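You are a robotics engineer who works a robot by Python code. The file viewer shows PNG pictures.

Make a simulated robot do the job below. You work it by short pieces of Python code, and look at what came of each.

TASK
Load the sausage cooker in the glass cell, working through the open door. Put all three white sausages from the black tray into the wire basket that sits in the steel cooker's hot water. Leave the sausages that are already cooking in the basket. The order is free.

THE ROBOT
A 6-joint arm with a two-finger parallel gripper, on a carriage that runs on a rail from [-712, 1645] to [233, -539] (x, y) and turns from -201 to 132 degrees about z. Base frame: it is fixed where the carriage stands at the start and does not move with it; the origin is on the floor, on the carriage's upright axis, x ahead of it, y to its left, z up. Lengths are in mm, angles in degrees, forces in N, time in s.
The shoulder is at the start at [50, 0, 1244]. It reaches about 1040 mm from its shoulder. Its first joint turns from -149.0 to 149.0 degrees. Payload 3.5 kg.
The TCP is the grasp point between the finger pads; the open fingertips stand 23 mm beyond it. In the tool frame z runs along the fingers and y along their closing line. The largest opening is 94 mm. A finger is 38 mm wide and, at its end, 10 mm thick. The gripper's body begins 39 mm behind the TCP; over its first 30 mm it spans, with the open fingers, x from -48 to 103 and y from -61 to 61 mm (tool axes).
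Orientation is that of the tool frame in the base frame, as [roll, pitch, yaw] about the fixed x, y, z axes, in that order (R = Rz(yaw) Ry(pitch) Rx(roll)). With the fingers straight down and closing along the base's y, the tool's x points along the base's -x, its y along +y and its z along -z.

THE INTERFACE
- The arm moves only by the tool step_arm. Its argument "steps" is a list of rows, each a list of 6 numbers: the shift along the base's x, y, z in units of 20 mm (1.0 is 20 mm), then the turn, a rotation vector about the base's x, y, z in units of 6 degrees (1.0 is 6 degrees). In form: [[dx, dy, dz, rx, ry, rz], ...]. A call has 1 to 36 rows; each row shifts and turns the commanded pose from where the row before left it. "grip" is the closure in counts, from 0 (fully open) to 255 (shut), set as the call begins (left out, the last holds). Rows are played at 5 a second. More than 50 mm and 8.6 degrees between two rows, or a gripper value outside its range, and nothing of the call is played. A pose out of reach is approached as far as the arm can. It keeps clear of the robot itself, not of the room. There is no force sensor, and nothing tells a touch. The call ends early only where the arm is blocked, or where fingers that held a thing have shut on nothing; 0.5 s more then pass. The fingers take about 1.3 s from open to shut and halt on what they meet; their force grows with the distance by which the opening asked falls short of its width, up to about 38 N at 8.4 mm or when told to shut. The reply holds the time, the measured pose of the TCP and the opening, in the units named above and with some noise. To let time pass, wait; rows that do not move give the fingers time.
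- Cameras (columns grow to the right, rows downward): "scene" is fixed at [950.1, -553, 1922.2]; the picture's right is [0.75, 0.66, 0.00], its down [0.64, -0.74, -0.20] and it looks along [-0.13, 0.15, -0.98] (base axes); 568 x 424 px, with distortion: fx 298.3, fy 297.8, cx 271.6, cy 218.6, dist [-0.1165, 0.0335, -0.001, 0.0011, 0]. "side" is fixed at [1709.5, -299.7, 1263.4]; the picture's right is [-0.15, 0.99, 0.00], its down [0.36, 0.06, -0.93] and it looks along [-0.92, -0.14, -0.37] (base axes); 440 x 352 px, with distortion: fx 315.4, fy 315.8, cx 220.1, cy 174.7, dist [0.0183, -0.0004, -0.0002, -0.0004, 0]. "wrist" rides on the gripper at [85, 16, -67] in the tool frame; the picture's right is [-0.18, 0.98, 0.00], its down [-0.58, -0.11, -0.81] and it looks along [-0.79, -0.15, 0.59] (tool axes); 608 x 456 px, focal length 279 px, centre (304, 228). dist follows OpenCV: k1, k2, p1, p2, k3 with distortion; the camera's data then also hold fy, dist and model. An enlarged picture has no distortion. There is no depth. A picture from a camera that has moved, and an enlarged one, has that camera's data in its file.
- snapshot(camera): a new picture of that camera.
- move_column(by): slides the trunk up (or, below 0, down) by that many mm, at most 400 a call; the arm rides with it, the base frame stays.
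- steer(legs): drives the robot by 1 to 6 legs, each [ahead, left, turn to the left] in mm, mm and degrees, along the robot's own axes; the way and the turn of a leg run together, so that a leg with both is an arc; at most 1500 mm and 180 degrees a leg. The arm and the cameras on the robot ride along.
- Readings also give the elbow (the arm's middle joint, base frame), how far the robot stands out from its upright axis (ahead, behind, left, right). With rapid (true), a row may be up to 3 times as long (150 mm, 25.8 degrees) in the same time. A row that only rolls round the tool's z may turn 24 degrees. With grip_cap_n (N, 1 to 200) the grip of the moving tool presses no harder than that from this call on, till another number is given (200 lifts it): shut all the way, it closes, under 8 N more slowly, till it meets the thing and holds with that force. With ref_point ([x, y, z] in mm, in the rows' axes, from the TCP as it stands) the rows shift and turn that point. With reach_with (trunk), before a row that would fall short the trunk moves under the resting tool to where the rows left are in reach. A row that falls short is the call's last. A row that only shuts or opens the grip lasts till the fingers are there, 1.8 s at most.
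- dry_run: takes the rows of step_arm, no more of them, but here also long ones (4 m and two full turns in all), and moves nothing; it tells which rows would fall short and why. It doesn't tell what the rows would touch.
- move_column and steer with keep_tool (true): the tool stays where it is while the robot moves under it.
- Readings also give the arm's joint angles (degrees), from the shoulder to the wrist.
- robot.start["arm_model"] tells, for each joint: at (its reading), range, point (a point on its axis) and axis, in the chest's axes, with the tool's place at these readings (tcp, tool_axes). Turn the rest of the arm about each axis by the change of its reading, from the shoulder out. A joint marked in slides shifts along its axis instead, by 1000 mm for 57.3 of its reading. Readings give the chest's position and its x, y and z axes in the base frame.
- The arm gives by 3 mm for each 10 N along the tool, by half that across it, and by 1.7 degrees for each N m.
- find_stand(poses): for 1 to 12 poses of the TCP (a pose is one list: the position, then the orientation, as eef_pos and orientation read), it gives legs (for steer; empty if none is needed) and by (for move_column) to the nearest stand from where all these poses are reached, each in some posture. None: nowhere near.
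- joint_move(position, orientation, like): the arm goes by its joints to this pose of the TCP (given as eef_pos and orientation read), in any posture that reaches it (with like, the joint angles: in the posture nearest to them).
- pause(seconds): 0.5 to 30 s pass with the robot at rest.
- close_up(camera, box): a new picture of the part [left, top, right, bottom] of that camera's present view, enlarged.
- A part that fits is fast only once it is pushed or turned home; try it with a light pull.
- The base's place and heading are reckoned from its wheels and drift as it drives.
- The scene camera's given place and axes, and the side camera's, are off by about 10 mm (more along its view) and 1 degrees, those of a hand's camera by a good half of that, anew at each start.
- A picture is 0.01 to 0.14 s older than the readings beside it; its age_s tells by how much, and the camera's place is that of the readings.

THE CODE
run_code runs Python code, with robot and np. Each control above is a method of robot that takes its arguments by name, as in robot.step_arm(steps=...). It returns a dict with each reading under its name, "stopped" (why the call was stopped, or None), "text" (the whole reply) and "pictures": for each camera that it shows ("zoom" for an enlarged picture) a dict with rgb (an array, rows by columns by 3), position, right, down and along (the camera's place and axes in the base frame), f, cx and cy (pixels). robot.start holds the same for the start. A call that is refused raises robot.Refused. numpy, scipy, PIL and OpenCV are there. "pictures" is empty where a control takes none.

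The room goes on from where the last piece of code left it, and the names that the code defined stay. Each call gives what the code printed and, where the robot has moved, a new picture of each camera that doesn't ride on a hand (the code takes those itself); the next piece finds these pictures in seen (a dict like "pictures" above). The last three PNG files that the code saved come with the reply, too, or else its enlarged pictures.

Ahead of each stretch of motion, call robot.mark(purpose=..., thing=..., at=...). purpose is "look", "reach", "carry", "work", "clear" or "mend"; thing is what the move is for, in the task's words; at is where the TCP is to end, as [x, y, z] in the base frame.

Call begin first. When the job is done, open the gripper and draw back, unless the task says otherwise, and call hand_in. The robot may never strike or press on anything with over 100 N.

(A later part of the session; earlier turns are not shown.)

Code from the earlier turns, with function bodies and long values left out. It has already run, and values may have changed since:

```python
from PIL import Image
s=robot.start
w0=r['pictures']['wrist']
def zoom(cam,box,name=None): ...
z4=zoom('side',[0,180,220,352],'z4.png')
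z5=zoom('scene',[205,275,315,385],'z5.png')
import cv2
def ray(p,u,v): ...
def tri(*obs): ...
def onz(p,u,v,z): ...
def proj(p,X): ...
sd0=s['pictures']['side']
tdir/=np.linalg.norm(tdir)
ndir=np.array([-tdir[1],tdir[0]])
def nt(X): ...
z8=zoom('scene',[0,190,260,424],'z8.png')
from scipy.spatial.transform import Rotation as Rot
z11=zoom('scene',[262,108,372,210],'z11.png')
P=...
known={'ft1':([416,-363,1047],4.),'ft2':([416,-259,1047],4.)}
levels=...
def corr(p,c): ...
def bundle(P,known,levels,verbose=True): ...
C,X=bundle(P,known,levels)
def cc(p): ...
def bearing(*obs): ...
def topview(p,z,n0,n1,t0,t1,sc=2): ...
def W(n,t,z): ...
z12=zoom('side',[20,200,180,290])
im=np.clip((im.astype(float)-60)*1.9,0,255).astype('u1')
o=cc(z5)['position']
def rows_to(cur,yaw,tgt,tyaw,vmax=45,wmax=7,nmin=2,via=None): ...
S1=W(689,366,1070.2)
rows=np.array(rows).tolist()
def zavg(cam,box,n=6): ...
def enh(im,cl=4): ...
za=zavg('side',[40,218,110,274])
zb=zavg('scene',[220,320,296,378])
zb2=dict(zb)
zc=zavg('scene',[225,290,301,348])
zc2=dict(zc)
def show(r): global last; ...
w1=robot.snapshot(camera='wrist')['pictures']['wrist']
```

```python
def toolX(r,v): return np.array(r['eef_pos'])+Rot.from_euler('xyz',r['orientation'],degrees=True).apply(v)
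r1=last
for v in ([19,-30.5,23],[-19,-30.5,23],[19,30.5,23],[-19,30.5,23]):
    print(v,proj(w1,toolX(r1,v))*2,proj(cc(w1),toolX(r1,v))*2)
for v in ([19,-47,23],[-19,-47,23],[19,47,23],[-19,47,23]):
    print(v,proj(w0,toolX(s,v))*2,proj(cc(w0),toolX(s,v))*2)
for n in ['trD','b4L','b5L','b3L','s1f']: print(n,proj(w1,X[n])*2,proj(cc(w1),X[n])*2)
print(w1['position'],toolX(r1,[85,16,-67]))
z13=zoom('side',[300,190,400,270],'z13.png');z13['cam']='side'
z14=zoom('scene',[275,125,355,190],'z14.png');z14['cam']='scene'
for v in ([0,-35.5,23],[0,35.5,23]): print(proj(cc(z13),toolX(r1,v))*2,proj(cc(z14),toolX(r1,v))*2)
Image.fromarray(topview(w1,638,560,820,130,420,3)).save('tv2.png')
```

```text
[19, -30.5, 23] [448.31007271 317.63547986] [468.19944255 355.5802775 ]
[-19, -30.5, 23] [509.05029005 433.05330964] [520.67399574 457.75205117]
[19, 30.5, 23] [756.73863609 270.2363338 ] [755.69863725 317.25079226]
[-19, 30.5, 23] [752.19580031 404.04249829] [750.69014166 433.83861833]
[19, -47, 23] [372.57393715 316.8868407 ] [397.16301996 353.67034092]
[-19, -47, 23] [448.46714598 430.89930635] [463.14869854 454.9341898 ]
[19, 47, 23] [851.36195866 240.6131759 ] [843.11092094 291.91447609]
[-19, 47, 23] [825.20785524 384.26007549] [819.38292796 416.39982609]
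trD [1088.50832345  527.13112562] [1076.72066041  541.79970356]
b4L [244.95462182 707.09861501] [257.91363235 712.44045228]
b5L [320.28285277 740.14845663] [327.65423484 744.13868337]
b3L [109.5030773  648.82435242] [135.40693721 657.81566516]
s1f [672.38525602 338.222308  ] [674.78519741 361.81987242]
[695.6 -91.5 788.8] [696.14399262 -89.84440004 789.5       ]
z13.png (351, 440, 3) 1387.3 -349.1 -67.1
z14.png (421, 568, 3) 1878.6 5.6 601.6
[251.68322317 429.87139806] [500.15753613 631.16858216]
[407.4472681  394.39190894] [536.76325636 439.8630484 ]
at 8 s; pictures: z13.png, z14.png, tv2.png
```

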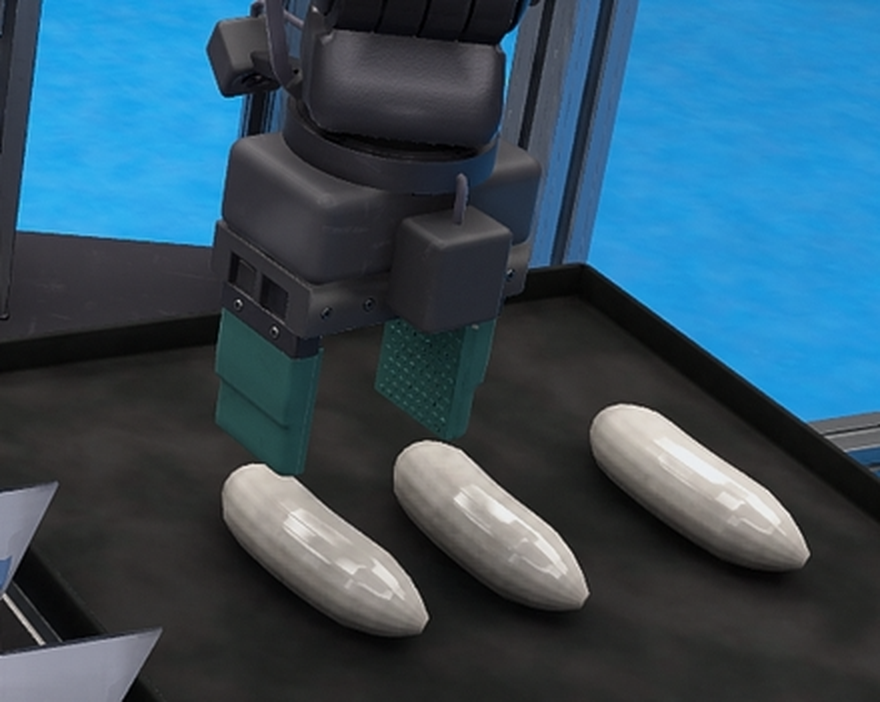

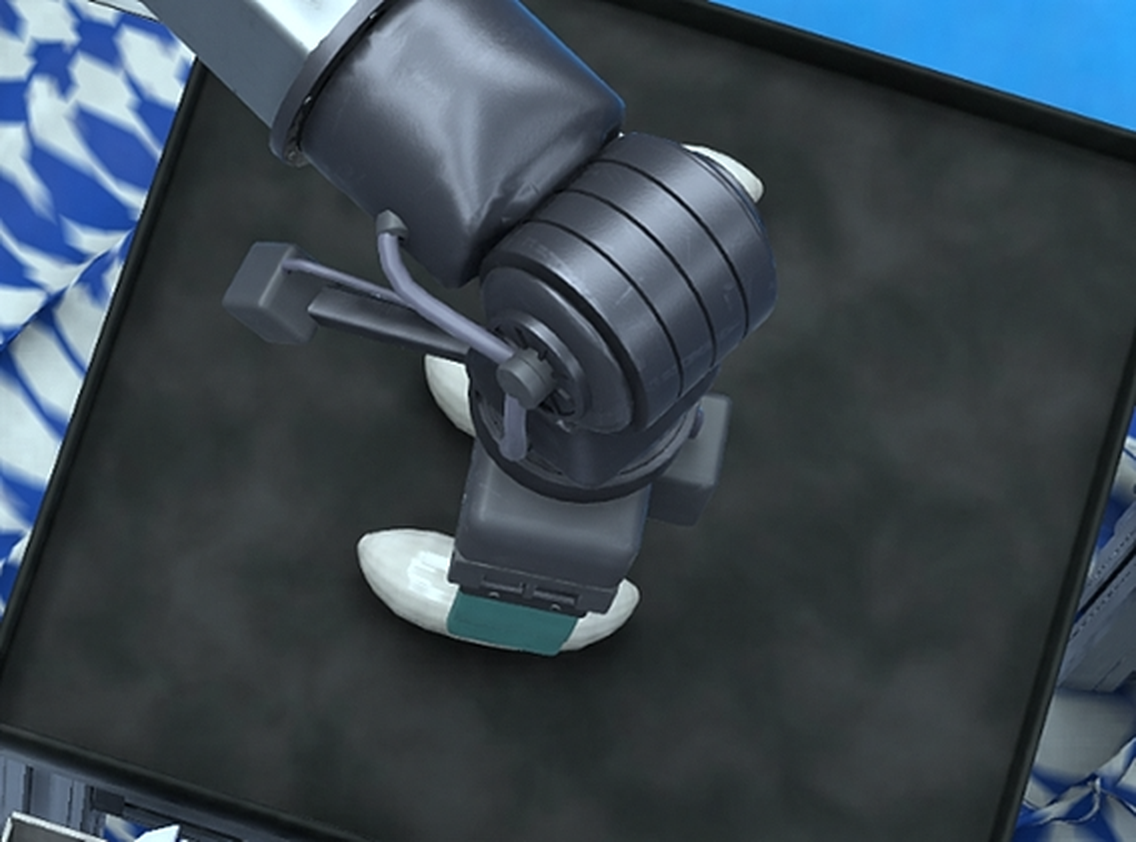

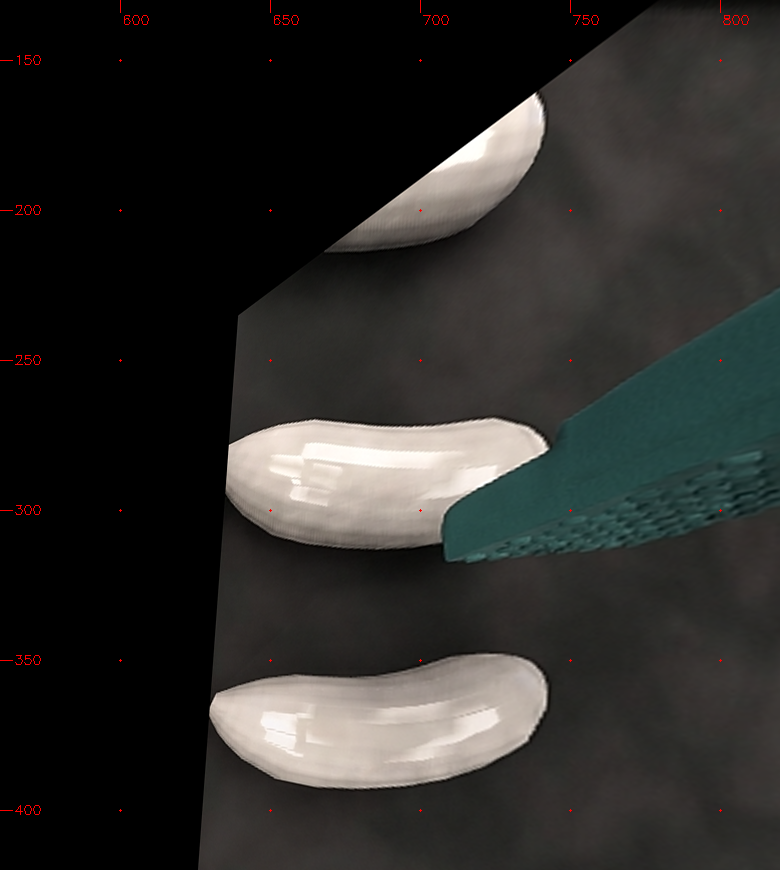

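```python
def addk(name,r,v,obs,sg=1.0):
    P[name]=obs;known[name]=(toolX(r,v),sg)
def camX(p,v):  # tool-frame point from the wrist picture's own pose
    Bt=np.array([[-0.1841,0.9829,0],[-0.5813,-0.1089,-0.8062],[-0.7925,-0.1484,0.5916]]).T
    B=np.stack([p['right'],p['down'],p['along']],1)
    return p['position']+B@Bt.T@(np.array(v)-[85,16,-67])
addk('f1',r1,[19,-30.5,23],[(w1,444,336)]);addk('f2',r1,[-19,-30.5,23],[(w1,506,448),(z13,303,472)])
addk('f3',r1,[19,30.5,23],[(w1,775,291),(z13,376,390)]);addk('f4',r1,[-19,30.5,23],[(w1,762,415),(z13,444,440)])
addk('f5',r1,[19,-40.5,23],[(z13,217,424),(z14,447,633)],1.5);addk('f6',r1,[-19,-40.5,23],[(z13,281,474),(z14,557,656)],1.5)
addk('g1',s,[19,-47,23],[(w0,365,347)]);addk('g2',s,[-19,-47,23],[(w0,442,452)]);addk('g3',s,[19,47,23],[(w0,873,279)]);addk('g4',s,[-19,47,23],[(w0,838,400)])
P['s1n']=[(z11,415,494),(w1,619,4)];levels[1].append('s1n')
P['s1f']=[(z11,593,524),(z13,427,622)];P['s2f']=[(z11,628,419),(z13,588,597)];P['s3f']=[(z11,672,265),(z13,808,558)]
P['trD'].append((w1,1087,545))
_tri=tri
def tri(*obs):
    if len(obs)==1:
        o,d=ray(*obs[0]);return o+120*d,[0]
    return _tri(*obs)
C,X=bundle(P,known,levels)
print({n:(X[n]-known[n][0]).round(1) for n in known})
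zS=np.mean([X[n][2] for n in levels[1]]);print(zS)
Image.fromarray(np.hstack([topview(w1,zS,600,780,130,420,3),topview(z11,zS,600,780,130,420,3)])).save('tv2.png')
```

```text
scene [  0.28 -11.62  24.24  -0.29   0.9   -0.24]
side [-2.170e+00 -2.220e+00  1.558e+01 -1.000e-02 -0.000e+00 -5.500e-01]
wrist [-1.7  -4.36  2.83  0.14  0.36 -0.44]
trA [538.   92.5 647.5] [531. 129.] [[0.2, 1.1], [0.4, -0.2], [0.0, -0.3]]
trB [ 671.3 -222.   647.4] [528. 470.] [[0.1, 0.6], [-0.9, -0.2], [0.8, -0.3]]
trC [997.2 -82.5 646.7] [882. 472.] [[-0.1, 0.9], [0.6, -0.8]]
trD [862.4 232.1 647.1] [884. 130.] [[0.1, 0.8], [0.0, -0.9], [0.2, 1.2]]
s3n [661.1  70.5 644.3] [635. 198.] [[-0.2, -0.6], [-0.1, 0.3]]
s2n [701.9 -11.5 644.3] [640. 289.] [[0.1, -1.2], [-0.4, 0.3]]
s1f [815.  -31.1 644.9] [736. 352.] [[-0.2, -0.1], [0.0, 0.2]]
s2f [790.3  29.8 645.1] [737. 286.] [[-0.3, -0.3], [-0.1, 0.5]]
s3f [750.5 117.9 645. ] [736. 190.] [[-0.6, 0.2], [0.3, 0.2]]
b1L [ 764.5 -229.8  742.9] [610. 515.] [[0.5, 0.5], [0.8, -0.8], [-0.5, -0.4]]
b1R [ 831.6 -387.3  741.3] [609. 686.] [[0.8, -0.1], [0.4, -0.3], [-0.8, -0.3]]
b2L [ 833.4 -210.8  742.4] [681. 524.] [[-0.0, -0.1], [-0.1, 0.1], [0.0, 0.1]]
b2R [ 900.4 -368.9  742. ] [680. 696.] [[0.1, 0.1], [0.3, -0.1], [-0.2, -0.1]]
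b3L [ 897.3 -178.3  742.1] [753. 520.] [[-0.0, 0.0], [-0.5, 0.1], [0.4, 0.0]]
b3R [ 964.1 -336.   741.6] [751. 691.] [[0.2, 0.1], [-0.1, -0.2], [0.0, -0.2]]
b4L [ 970.5 -154.9  741.4] [829. 528.] [[-0.6, -0.1], [-0.5, 0.5], [0.7, 0.5]]
b4R [1038.6 -312.7  741.4] [829. 699.] [[-0.2, 0.2], [0.5, 0.0], [-0.2, 0.1]]
b5L [1037.2 -131.2  741.9] [900. 532.] [[-0.5, -0.3], [-0.3, 0.5], [0.3, 0.6]]
b5R [1104.5 -289.7  741.8] [899. 705.] [[-1.1, 0.1], [1.1, 0.5], [-0.5, 0.9]]
sc1 [ 942.5 -563.1  637.9] [641. 891.] [[0.4, -0.1], [0.2, 0.4], [-0.6, -0.2]]
sc2 [1008. -535.  638.] [713. 891.] [[0.4, 0.1], [0.3, 0.3], [-0.7, -0.5]]
pc1 [ 837.9 -586.   637.3] [536. 871.] [[1.2, -0.2], [-0.0, -0.5], [-0.7, -0.1]]
pc2 [1085.1 -480.8  637. ] [805. 872.] [[0.4, 0.8], [0.3, -0.9], [0.1, -0.1]]
he [ 935.9 -455.2  829.7] [678. 789.] [[0.3, -0.9], [-0.5, 0.4], [-0.3, 0.3]]
hr [ 980.4 -560.2  823.8] [677. 903.] [[-1.4, -0.1], [-0.5, 0.4], [1.7, 0.5]]
rk1 [ 807.4 -481.6  652.1] [550. 763.] [[-0.1, -1.3], [-0.2, 0.7], [-0.4, 0.7]]
rk2 [ 704.7 -241.4  652.4] [551. 501.] [[-0.5, 1.0], [0.6, -0.1]]
ck1 [ 871.3 -627.8  796.9] [550. 922.] [[-0.0, -0.7], [-1.1, 1.0]]
ck2 [1102.9 -526.3  796.1] [803. 921.] [[0.5, 0.5], [-0.4, -2.4], [0.6, -1.1]]
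ck3 [ 993.9 -915.1  796.4] [ 549. 1235.] [[-0.1, 0.7], [1.1, -0.0]]
ht1 [1086.2 -862.1  817.1] [ 655. 1222.] [[-0.0, 0.0], [0.1, 0.0]]
ht2 [1130.6 -843.2  816.6] [ 703. 1223.] [[0.1, -0.4], [-0.5, -0.1]]
ft1 [ 426.8 -363.2 1045.9] [247. 503.] [[-0.1, 0.3], [-0.3, -0.4]]
ft2 [ 429.1 -257.1 1046.6] [292. 406.] [[0.5, 0.2], [-0.7, 0.0]]
f1 [776.5 -99.2 699.6] [673. 399.] [[0.3, 0.0]]
f2 [809.5 -80.5 699.1] [711. 395.] [[0.5, 0.3], [-0.1, -0.0]]
f3 [746.5 -43.5 698.6] [668. 336.] [[-0.4, 0.0], [0.0, -0.9]]
f4 [778.4 -26.2 698.2] [704. 333.] [[0.1, 1.0], [-0.5, 0.2]]
f5 [ 781.2 -106.2  698.4] [675. 408.] [[-0.3, -0.4], [0.3, 0.1]]
f6 [814.2 -88.7 700.2] [712. 405.] [[0.2, 0.2], [-0.1, 0.1]]
g1 [ 397.7 -359.2 1049.3] [222. 488.] [[0.3, -0.6]]
g2 [ 435.  -359.3 1048. ] [257. 502.] [[0.5, -0.4]]
g3 [ 398.6 -263.  1049.2] [261. 400.] [[-0.3, -0.6]]
g4 [ 434.2 -263.1 1046.6] [294. 414.] [[-0.3, 0.4]]
s1n [729.4 -79.8 644.3] [638. 363.] [[1.7, -2.1], [-0.6, -0.2]]
{'ft1': array([10.8, -0.2, -1.1]), 'ft2': array([13.1,  1.9, -0.4]), 'f1': array([ 0.1, -1.1,  0.1]), 'f2': array([-0.1, -1. , -0.4]), 'f3': array([-0.1,  1.4, -0.9]), 'f4': array([-1.4,  0.1, -1.3]), 'f5': array([-0.1,  0.6, -1.1]), 'f6': array([-0.3, -0.5,  0.7]), 'g1': array([ 0.7, -1.3,  2.1]), 'g2': array([-0. , -1.4,  0.8]), 'g3': array([1.6, 0.9, 2. ]), 'g4': array([-0.8,  0.8, -0.6])}
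644.6517870636759
at 8 s; pictures: tv2.png
```

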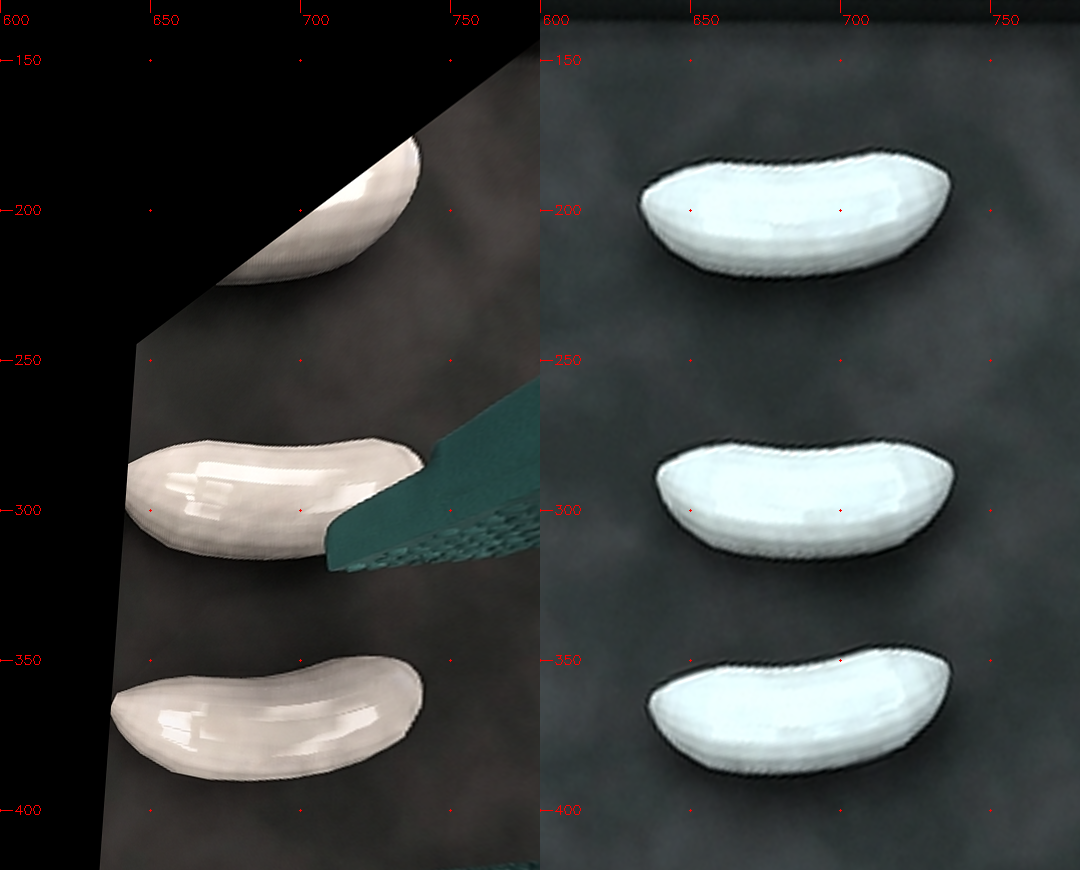

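```python
known['ft1']=(np.array([433,-363,1047]),3.);known['ft2']=(np.array([433,-259,1047]),3.)
C,X=bundle(P,known,levels,False)
zS=np.mean([X[n][2] for n in levels[1]]);print(zS,{c:C[c].round(1) for c in C})
for n in ['s1n','s1f','s2n','s2f','s3n','s3f','ck1','ck2','ck3','he']: print(n,X[n].round(1),nt(X[n]))
zg=float(np.clip(zS,643,648))-9+23
show(robot.move_column(by=round(zg-last['eef_pos'][2],1)))
d=W(688,370.5,0)-np.r_[last['eef_pos'][:2],0]
show(robot.step_arm(steps=[[d[0]/20,d[1]/20,0,0,0,0]]+[[0]*6]*5,grip=255,grip_cap_n=10))
w2=robot.snapshot(camera='wrist')['pictures']['wrist'];w2['cam']='wrist'
Image.fromarray(w2['rgb']).resize((1216,912),Image.LANCZOS).save('w.png')
z15=zoom('side',[300,200,400,280],'z13.png');z15['cam']='side'
```

```text
644.8254604477548 {'scene': array([ 3.2, -8.5, 26.7, -0.2,  0.8, -0.3]), 'side': array([-1.5, -0.8, 16.5,  0. , -0. , -0.6]), 'wrist': array([-1.7, -4.5,  3.6,  0.1,  0.4, -0.5])}
s1n [729.8 -79.6 644.4] [638. 363.]
s1f [815.2 -31.2 645.1] [736. 352.]
s2n [702.2 -11.5 644.5] [640. 289.]
s2f [790.5  29.6 645.3] [737. 287.]
s3n [661.4  70.4 644.5] [635. 198.]
s3f [750.6 117.5 645.2] [736. 190.]
ck1 [ 872.6 -626.8  797.1] [552. 922.]
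ck2 [1103.4 -525.4  796.2] [804. 920.]
ck3 [ 995.2 -913.   796.5] [ 551. 1233.]
he [ 936.8 -454.6  829.6] [679. 789.]
t 9.2 pos [778.4, -62.9, 660.3] nt [689. 367.] ori [-180.0, 0.0, -150.7] w 61.1 q [4.9, 0.0, 9.5, 9.5, 0.0, -90.0, -34.3] base [1.1, 0.4, 0.3] stopped None
t 10.9 pos [778.1, -66.9, 659.4] nt [688. 370.] ori [180.0, 0.0, -150.5] w 40.6 q [5.2, 0.0, 9.5, 9.5, 0.0, -90.0, -34.7] base [1.1, 0.4, 0.3] stopped None
z13.png (351, 440, 3) 1387.3 -348.9 -110.7
at 11 s; pictures: scene, side, w.png, z13.png
```

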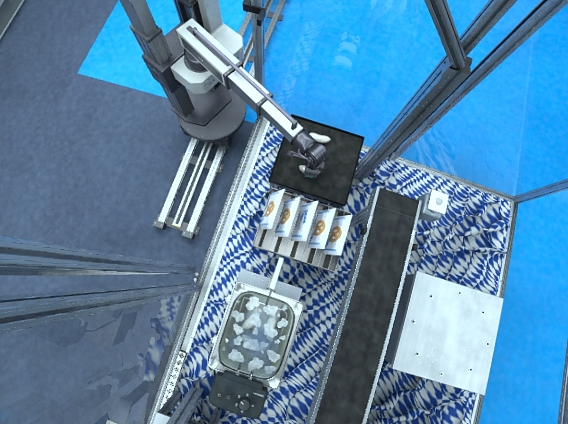

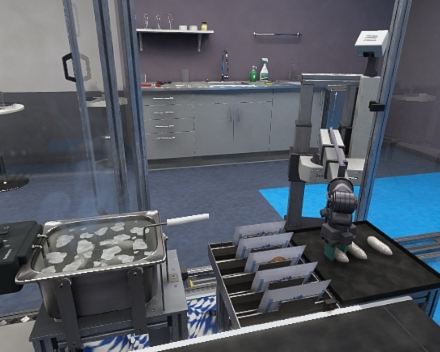

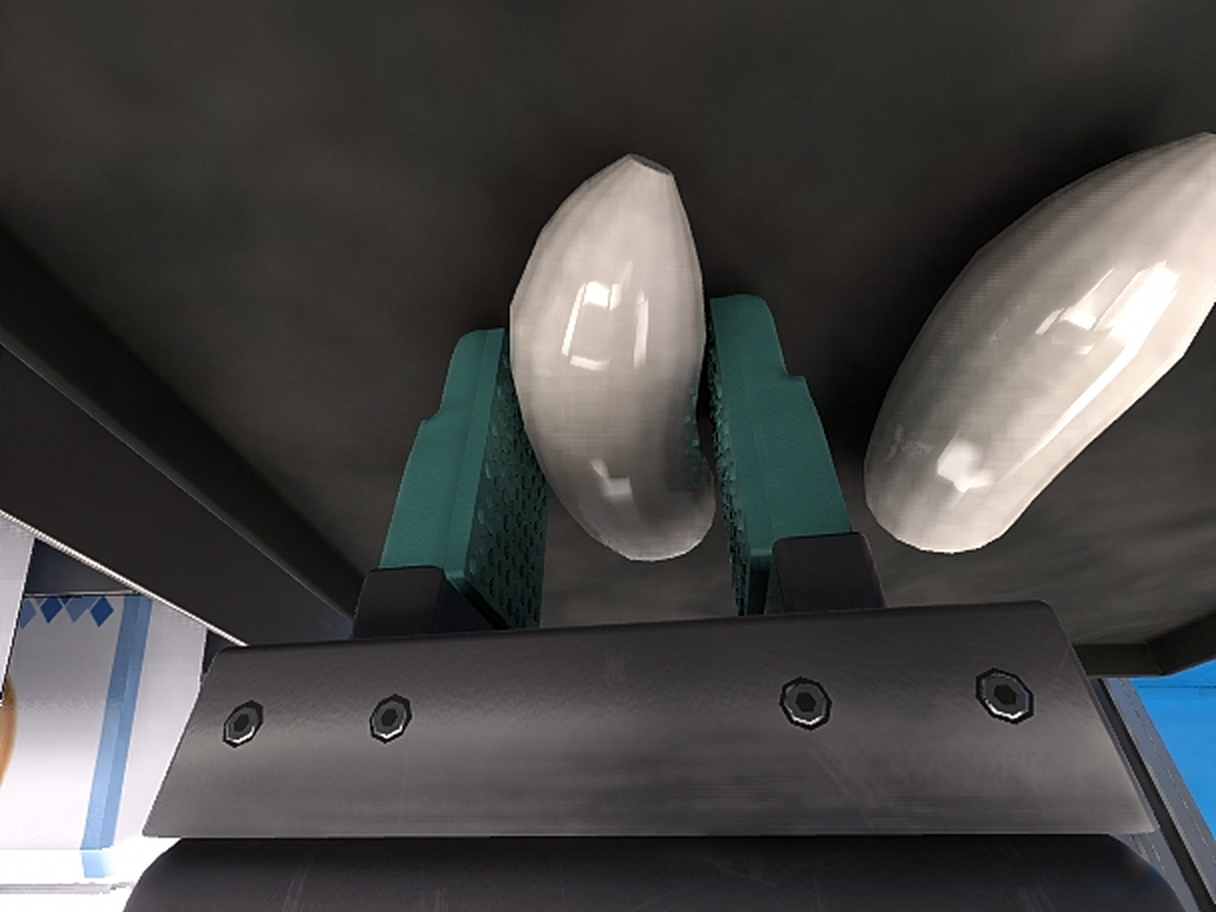

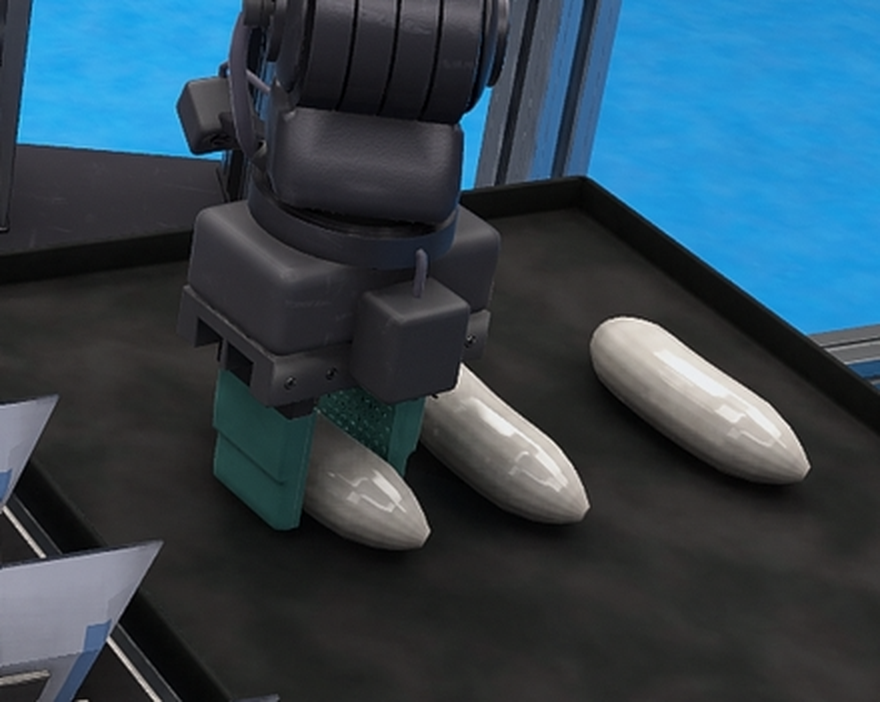

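```python
r=robot.snapshot(camera='wrist');print(r['text'])
w2=r['pictures']['wrist'];w2['cam']='wrist'
Image.fromarray(w2['rgb']).resize((1216,912),Image.LANCZOS).save('w.png')
for a,b in [((573,261),(534,240)),((707,294),(542,297)),((328,488),(331,203))]:
    X_=tri((cc(z5),a[0]/2,a[1]/2),(cc(z4),b[0]/2,b[1]/2));print('foam',X_,nt(X_[0]))
X_=tri((cc(z5),457/2,165/2),(cc(z12),1012/3,369/3));print('rim',X_,nt(X_[0]))
z5e=dict(z5);z5e['rgb']=enh(z5['rgb'],3)
Image.fromarray(topview(z5e,757,560,800,940,1220,4)).save('tv.png')
```

```text
taken
foam (array([1003.6, -647.4,  780. ]), [0.4, 0.4]) [664. 993.]
foam (array([1064.7, -615.4,  780.7]), [0.1, 0.1]) [733. 988.]
foam (array([ 984.3, -806.6,  780.4]), [0.0, 0.0]) [ 583. 1131.]
rim (array([ 928.7, -652.3,  773.1]), [0.1, 0.1]) [593. 967.]
at 11 s; pictures: w.png, tv.png
```

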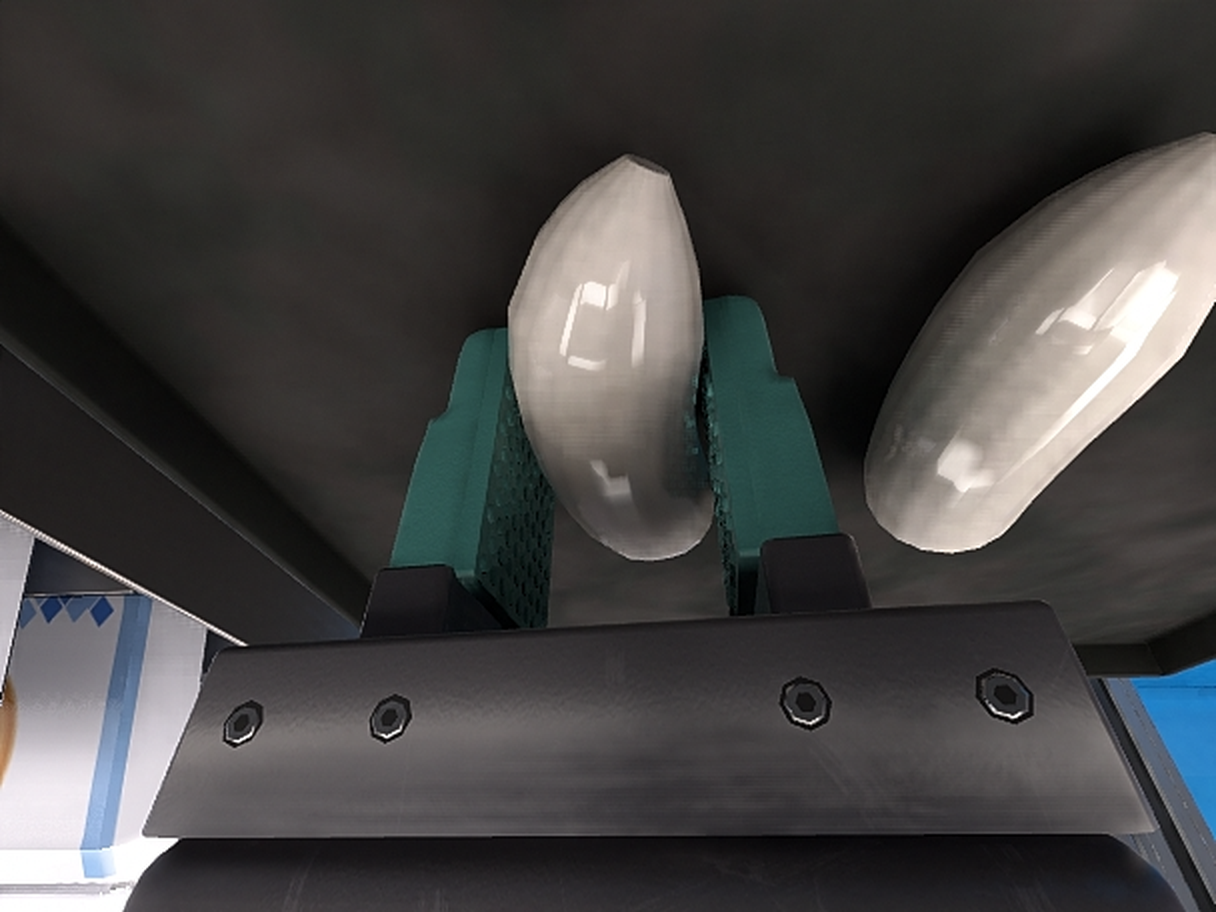

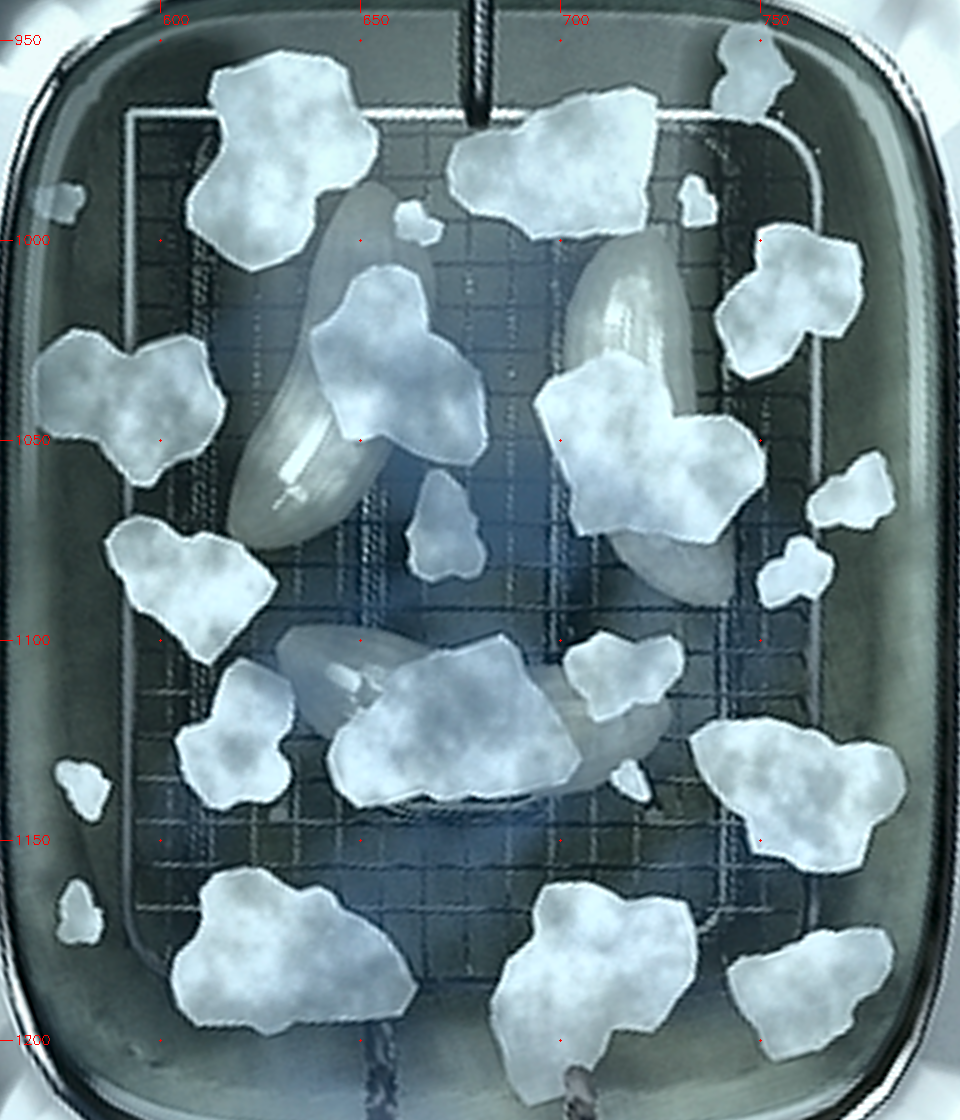

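```python
from scipy import ndimage as ndi
from scipy.optimize import minimize
tv=topview(z11,zS,600,780,260,330,4)
m=(tv.min(2)>130).astype('u1');cn=max(cv2.findContours(m,0,1)[0],key=cv2.contourArea)[:,0]/4+[600,260]
cen=np.array([688.5,298.5]);SH=cn[::12]-cen
print(SH.min(0),SH.max(0))
EX={'A':[(653,986),(661,992),(667,1005),(668,1020),(664,1038),(657,1055),(646,1068),(634,1076),(622,1077),(617,1071),(620,1055),(628,1040),(635,1027),(637,1008),(644,992)],
'B':[(722,997),(728,1000),(733,1018),(733,1038),(737,1055),(743,1070),(743,1087),(738,1092),(722,1086),(711,1073),(703,1055),(701,1035),(703,1015),(711,1002)],
'C':[(629,1101),(634,1096),(650,1097),(668,1103),(685,1106),(704,1106),(720,1111),(728,1118),(724,1127),(708,1137),(690,1140),(670,1138),(650,1130),(636,1117)]}
O=np.array([540,920]);K=2
def sdf(polys):
    m=np.zeros((320*K,280*K),'u1')
    for p in polys: cv2.fillPoly(m,[np.round((np.array(p)-O)*K).astype('i4')],1)
    return (ndi.distance_transform_edt(1-m)-ndi.distance_transform_edt(m))/K
def look(F,pts): return ndi.map_coordinates(F,((pts-O)*K).T[::-1],order=1,mode='nearest')
Fe=sdf(EX.values())
Fr=15-sdf([[(609.5,983.5),(746.5,983.5),(746.5,1166.5),(609.5,1166.5)]])
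def shape(p):
    a=np.radians(p[2]);return SH@np.array([[np.cos(a),np.sin(a)],[-np.sin(a),np.cos(a)]])+p[:2]
rng=np.random.default_rng(0);out=[]
for i in range(300):
    p0=np.array([rng.uniform(600,755),rng.uniform(975,1175),rng.uniform(-180,180)])
    f=lambda p:-min(look(Fe,shape(p)).min(),look(Fr,shape(p)).min())
    o_=minimize(f,p0,method='Nelder-Mead',options=dict(initial_simplex=p0+np.vstack([np.zeros(3),np.diag([8,8,15])])))
    p=o_.x;p[2]=(p[2]+180)%360-180
    if o_.fun<6: out.append((round(-o_.fun,1),*p.round(0)))
out.sort(reverse=True);keep=[]
for o_ in out:
    if all(np.hypot(o_[1]-k[1],o_[2]-k[2])>12 or abs((o_[3]-k[3]+180)%360-180)>20 for k in keep): keep.append(o_)
for k in keep: print([float(a) for a in k])
```

```text
[-49.25 -21.  ] [48.75 15.5 ]
[5.2, 640.0, 1152.0, 27.0]
[4.6, 648.0, 1155.0, -177.0]
[4.4, 659.0, 1159.0, 12.0]
[4.2, 684.0, 1162.0, 3.0]
[3.8, 708.0, 1161.0, -6.0]
[3.8, 661.0, 1157.0, -179.0]
[3.6, 706.0, 1157.0, -179.0]
[3.0, 684.0, 1158.0, -179.0]
[1.4, 618.0, 1131.0, -92.0]
[0.9, 680.0, 1053.0, -71.0]
[0.8, 683.0, 1058.0, 82.0]
[0.7, 686.0, 1029.0, -81.0]
[0.7, 682.0, 1040.0, 89.0]
[0.7, 613.0, 1128.0, 81.0]
[0.6, 684.0, 1018.0, 100.0]
[0.4, 616.0, 1119.0, -89.0]
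[-0.4, 615.0, 1012.0, 110.0]
[-0.5, 742.0, 1137.0, -74.0]
[-0.8, 741.0, 1133.0, 93.0]
[-1.3, 680.0, 1082.0, -170.0]
[-1.5, 649.0, 1035.0, -68.0]
[-1.6, 617.0, 1017.0, -82.0]
[-2.1, 718.0, 1048.0, 82.0]
[-2.2, 699.0, 987.0, 1.0]
[-2.4, 677.0, 1122.0, 12.0]
[-2.5, 714.0, 981.0, -178.0]
[-3.0, 747.0, 1135.0, -98.0]
[-3.0, 711.0, 986.0, 1.0]
[-3.1, 748.0, 1013.0, -97.0]
[-3.6, 745.0, 1016.0, 91.0]
[-3.6, 680.0, 1092.0, 10.0]
[-4.2, 669.0, 1072.0, -34.0]
[-4.5, 711.0, 1096.0, 29.0]
[-4.8, 725.0, 1099.0, -153.0]
[-4.8, 707.0, 1091.0, -161.0]
[-4.8, 696.0, 1083.0, -153.0]
[-4.9, 642.0, 1033.0, 112.0]
[-5.0, 605.0, 1062.0, 94.0]
[-5.2, 613.0, 1093.0, -97.0]
[-5.3, 744.0, 1031.0, 87.0]
[-5.4, 610.0, 1046.0, -89.0]
[-5.5, 605.0, 1083.0, 84.0]
[-5.6, 725.0, 1044.0, -100.0]
[-5.8, 663.0, 1072.0, 159.0]
[-5.9, 652.0, 1083.0, -19.0]
[-6.0, 678.0, 1115.0, -168.0]
at 11 s; pictures: none, as the robot has not moved
```

```python
zs1=zoom('side',[60,60,200,230],'zs1.png');zs1['cam']='side'
for a,b in [((820,282),(327,160)),((813,299),(316,174))]:
    X_=tri((cc(z8),a[0]/2,a[1]/2),(cc(w0),b[0]/2,b[1]/2));print('hinge',X_,nt(X_[0]))
im=np.full((1000,1000,3),255,'u1')
def px(q): return (int((q[0]+100)*1.1),int((q[1]-450)*1.1))
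def ntf(X): return np.array([np.dot(X[:2],ndir),np.dot(X[:2],tdir)])
def drawb(p,u,v,col):
    o,d=ray(cc(p),u,v);d=d/np.linalg.norm(d[:2]);cv2.line(im,px(ntf(o)),px(ntf(o+d*2500)),col,1)
for v in (163,298,385,512): drawb(z8,50,v/2,(255,0,0))
for uv in [(336,150),(292,150),(283,150),(248,150)]: drawb(sd0,uv[0]/2.5,uv[1]/2.5,(0,160,0))
for uv in [(130,322),(0,650),(130,640)]: drawb(w0,uv[0]/2,uv[1]/2,(0,0,255))
sh=np.array([46,592])
for tg in [(708,1161),(615,1128)]:
    d=np.array(tg)-sh;d=d/np.linalg.norm(d);nn=np.array([-d[1],d[0]])
    for k in (-50,0,50): cv2.line(im,px(sh+k*nn),px(np.array(tg)+k*nn),(0,0,0),1)
for n in range(0,800,100):
    for t in range(500,1300,100): cv2.circle(im,px((n,t)),2,(0,0,0),-1);cv2.putText(im,f'{n},{t}',px((n+3,t)),0,.35,(90,90,90),1)
Image.fromarray(im).save('plan.png')
Image.fromarray(enh(cv2.resize(w0['rgb'][20:456,0:220],None,fx=2.5,fy=2.5,interpolation=cv2.INTER_CUBIC),2)).save('w0c.png')
```

```text
zs1.png (351, 440, 3) 652.7 405.4 236.3
hinge (array([ 654.3, -776.3,  298. ]), [1.5, 1.5]) [292. 972.]
hinge (array([ 666.7, -801.1,  305.2]), [2.7, 2.7]) [ 294. 1000.]
at 11 s; pictures: zs1.png, plan.png, w0c.png
```

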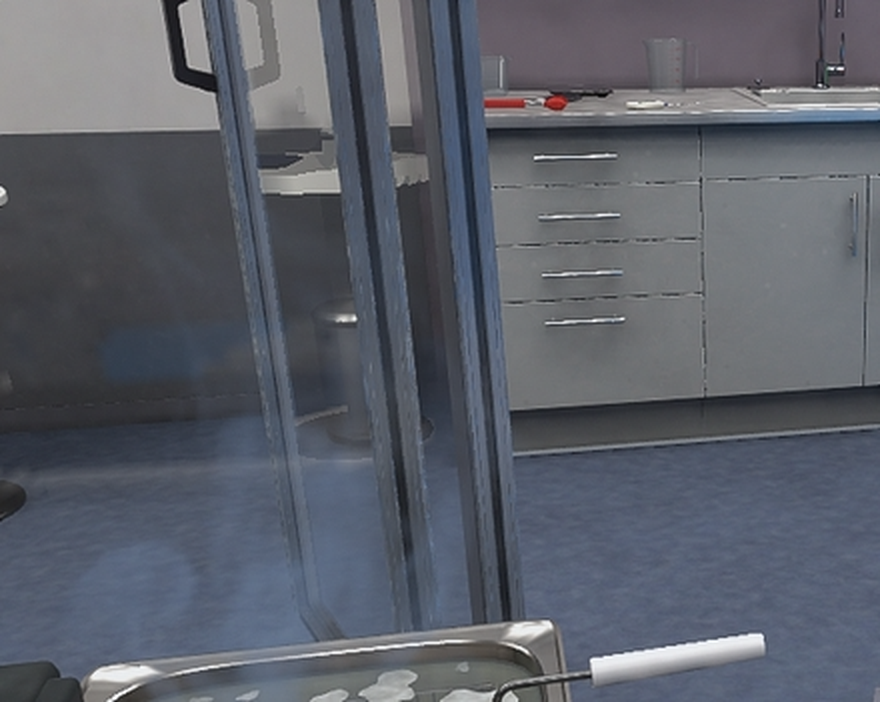

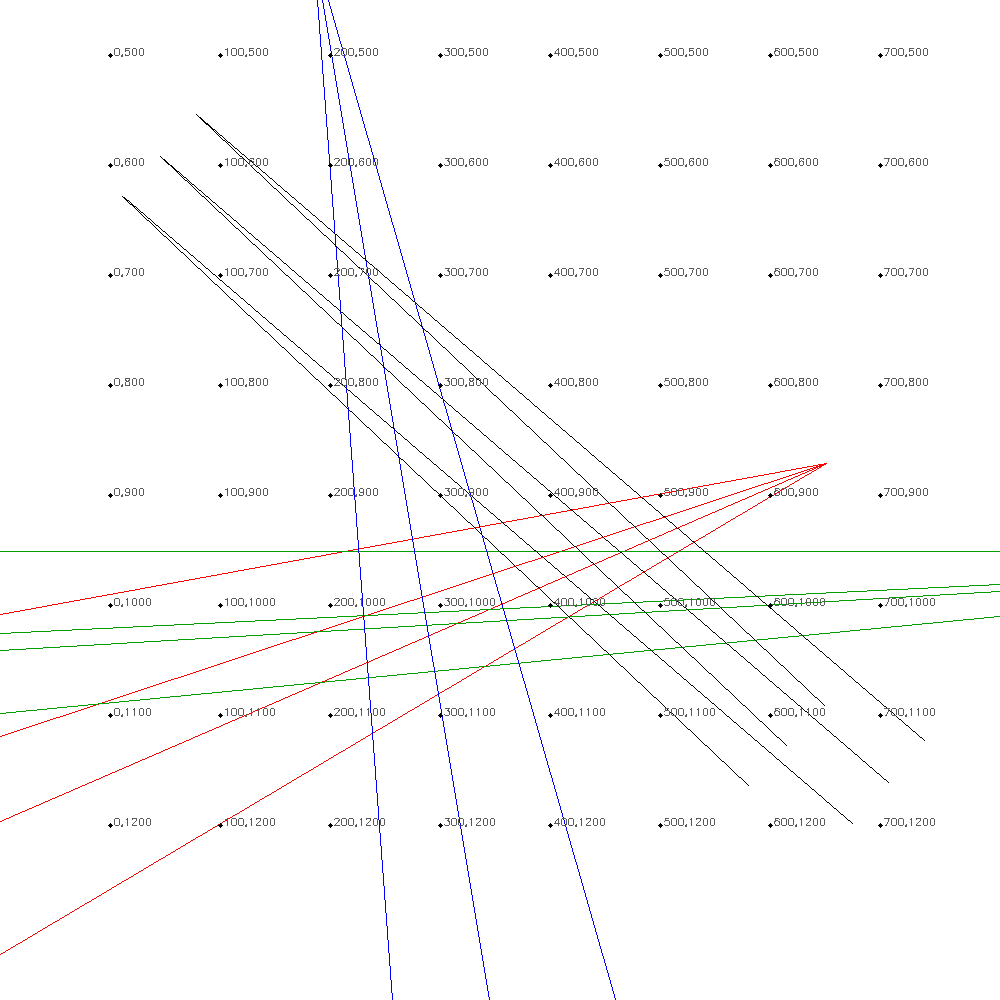

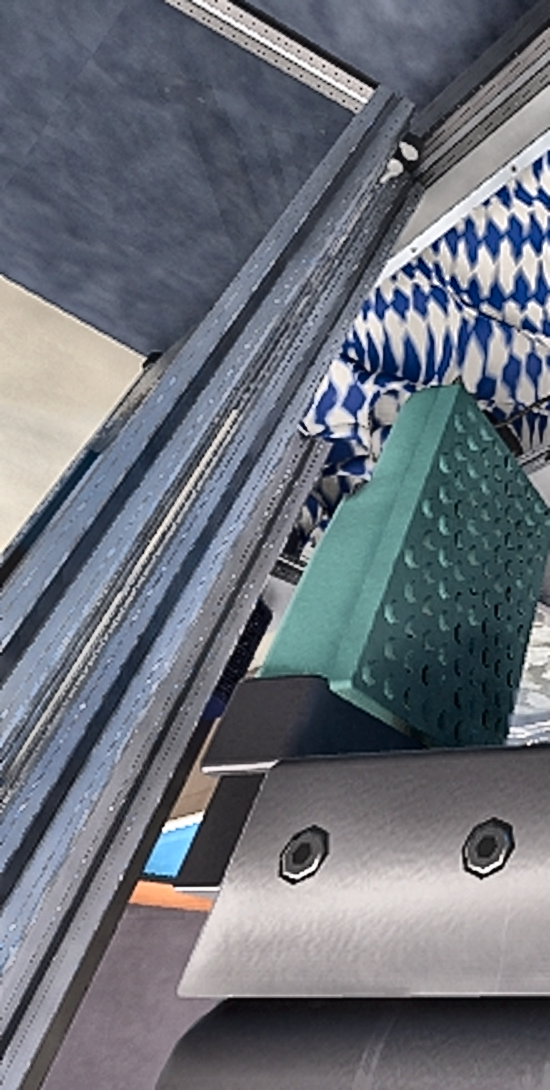

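```python
robot.mark(purpose='carry',thing='first white sausage to the wire basket',at=W(708,1161,808).round(1).tolist())
show(robot.move_column(by=240))
if not last['stopped'] and 30<last['width']<40:
    show(robot.steer(legs=[[float(575*tdir[0]),float(575*tdir[1]),0]]))
print(last['text'])
r3=last
w3=robot.snapshot(camera='wrist')['pictures']['wrist'];w3['cam']='wrist'
Image.fromarray(w3['rgb']).resize((1216,912),Image.LANCZOS).save('w.png')
z16=zoom('side',[90,140,230,270],'z16.png');z16['cam']='side'
z17=zoom('scene',[225,255,325,335],'z17.png');z17['cam']='scene'
```

```text
t 14.5 pos [778.7, -65.2, 899.8] nt [689. 369.] ori [180.0, 0.0, -150.5] w 21.3 q [5.2, 0.0, 9.5, 9.5, 0.0, -90.1, -34.7] base [1.1, 0.4, 0.3] stopped None
time_s: 14.5
eef_pos: [778.7, -65.2, 899.8]
orientation: [180.0, 0.0, -150.5]
width: 21.3
joint angles: [5.2, 0.0, 9.5, 9.5, 0.0, -90.1, -34.7]
elbow: [679.5, -56.1, 1068.1]
trunk travel left (down, up): [-595.0, 375.0]
robot x, y, heading: [1.1, 0.4, 0.3]
stands out: [828.0, 907.0, 1886.0, 780.0]
chest position: [-0.4, 0.6, 1071.3]
chest axes: [[1.0, 0.0, -0.0001], [0.0, 1.0, 0.0], [0.0001, 0.0, 1.0]]
z16.png (351, 440, 3) 852.7 381.7 93.6
z17.png (421, 568, 3) 1520.2 266.4 -186.4
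at 15 s; pictures: scene, side, w.png, z16.png, z17.png
```

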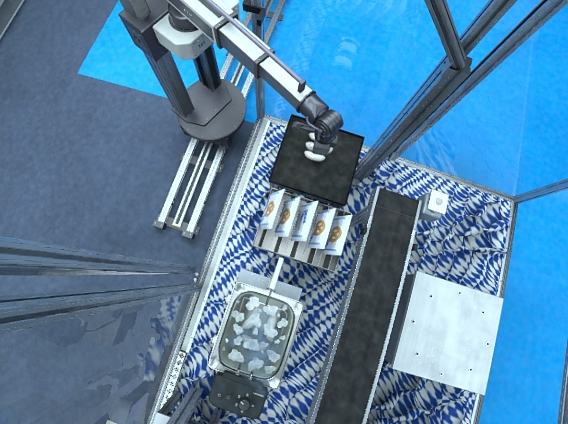

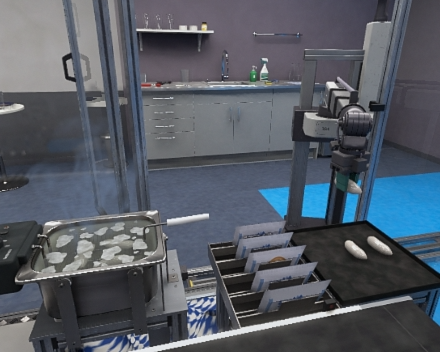

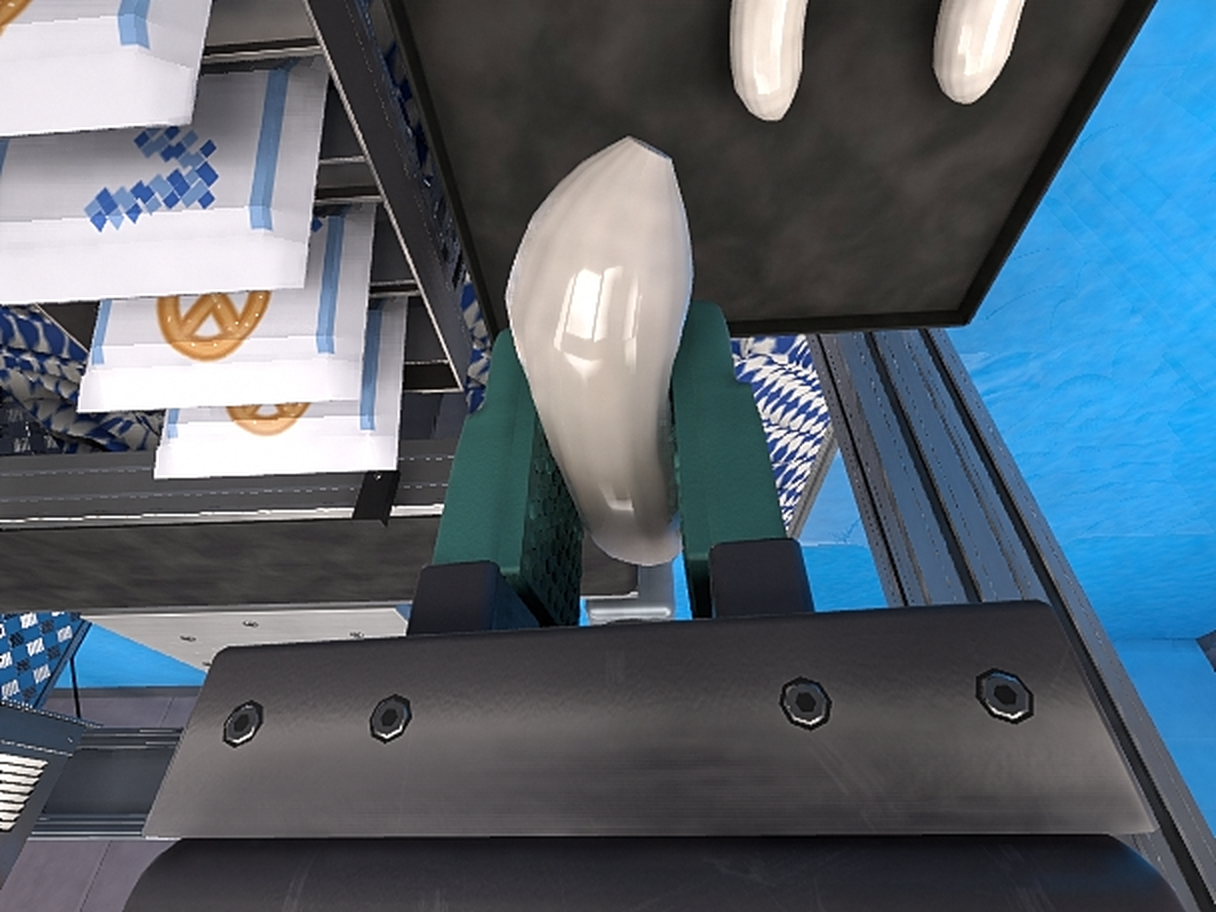

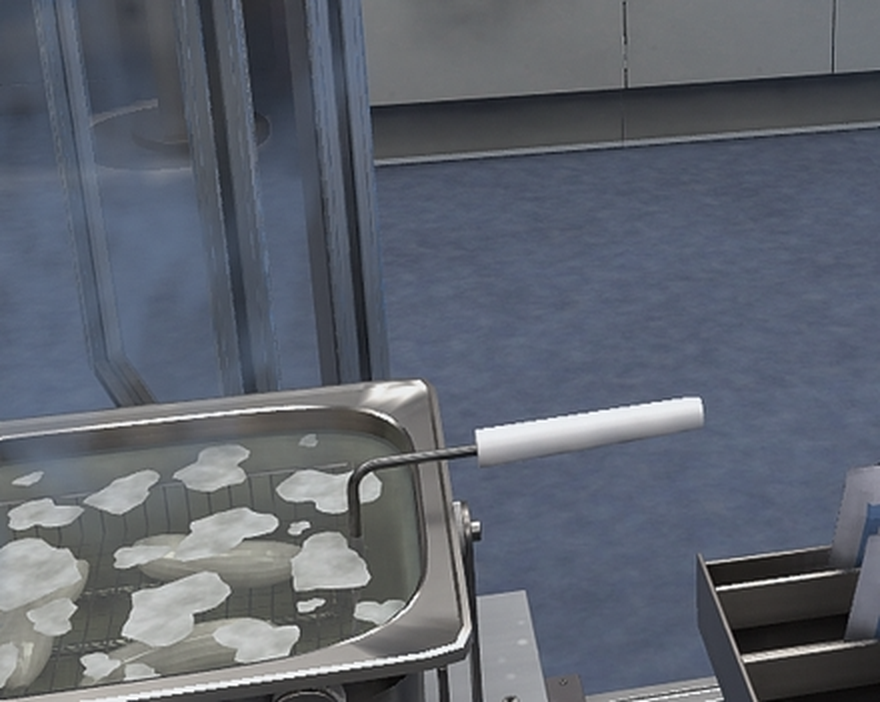

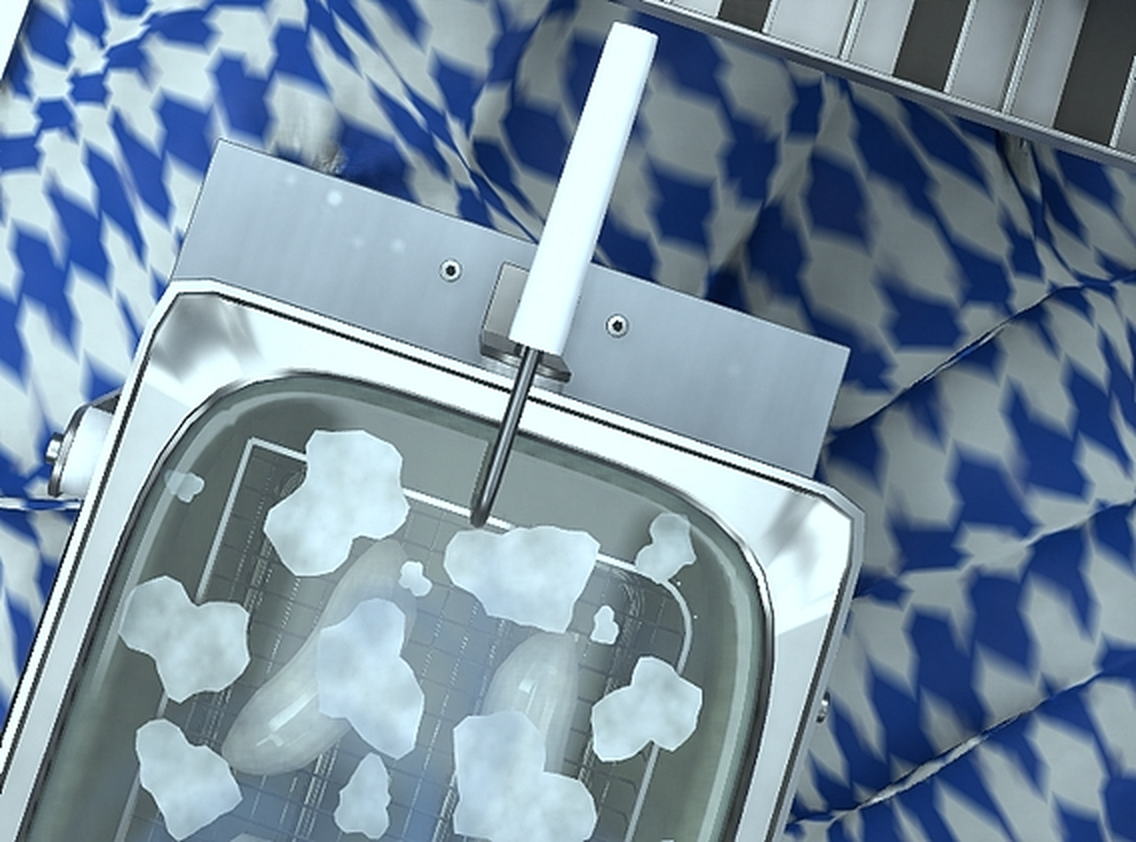

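```python
za_=zoom('side',[315,150,385,206],'a.png')
show(robot.step_arm(steps=[[0]*6],grip=255,grip_cap_n=5))
w4=robot.snapshot(camera='wrist')['pictures']['wrist'];w4['cam']='wrist'
Image.fromarray(w4['rgb']).resize((1216,912),Image.LANCZOS).save('w.png')
zb_=zoom('scene',[285,125,355,178],'b.png')
```

```text
a.png (351, 440, 3) 1982.7 -594.1 154.5
t 14.8 pos [778.8, -65.2, 899.5] nt [689. 369.] ori [180.0, 0.0, -150.5] w 21.3 q [5.2, 0.0, 9.5, 9.5, 0.0, -90.1, -34.7] base [1.1, 0.4, 0.3] stopped None
b.png (421, 568, 3) 2291.9 -94.2 734.0
at 15 s; pictures: scene, side, a.png, w.png, b.png
```

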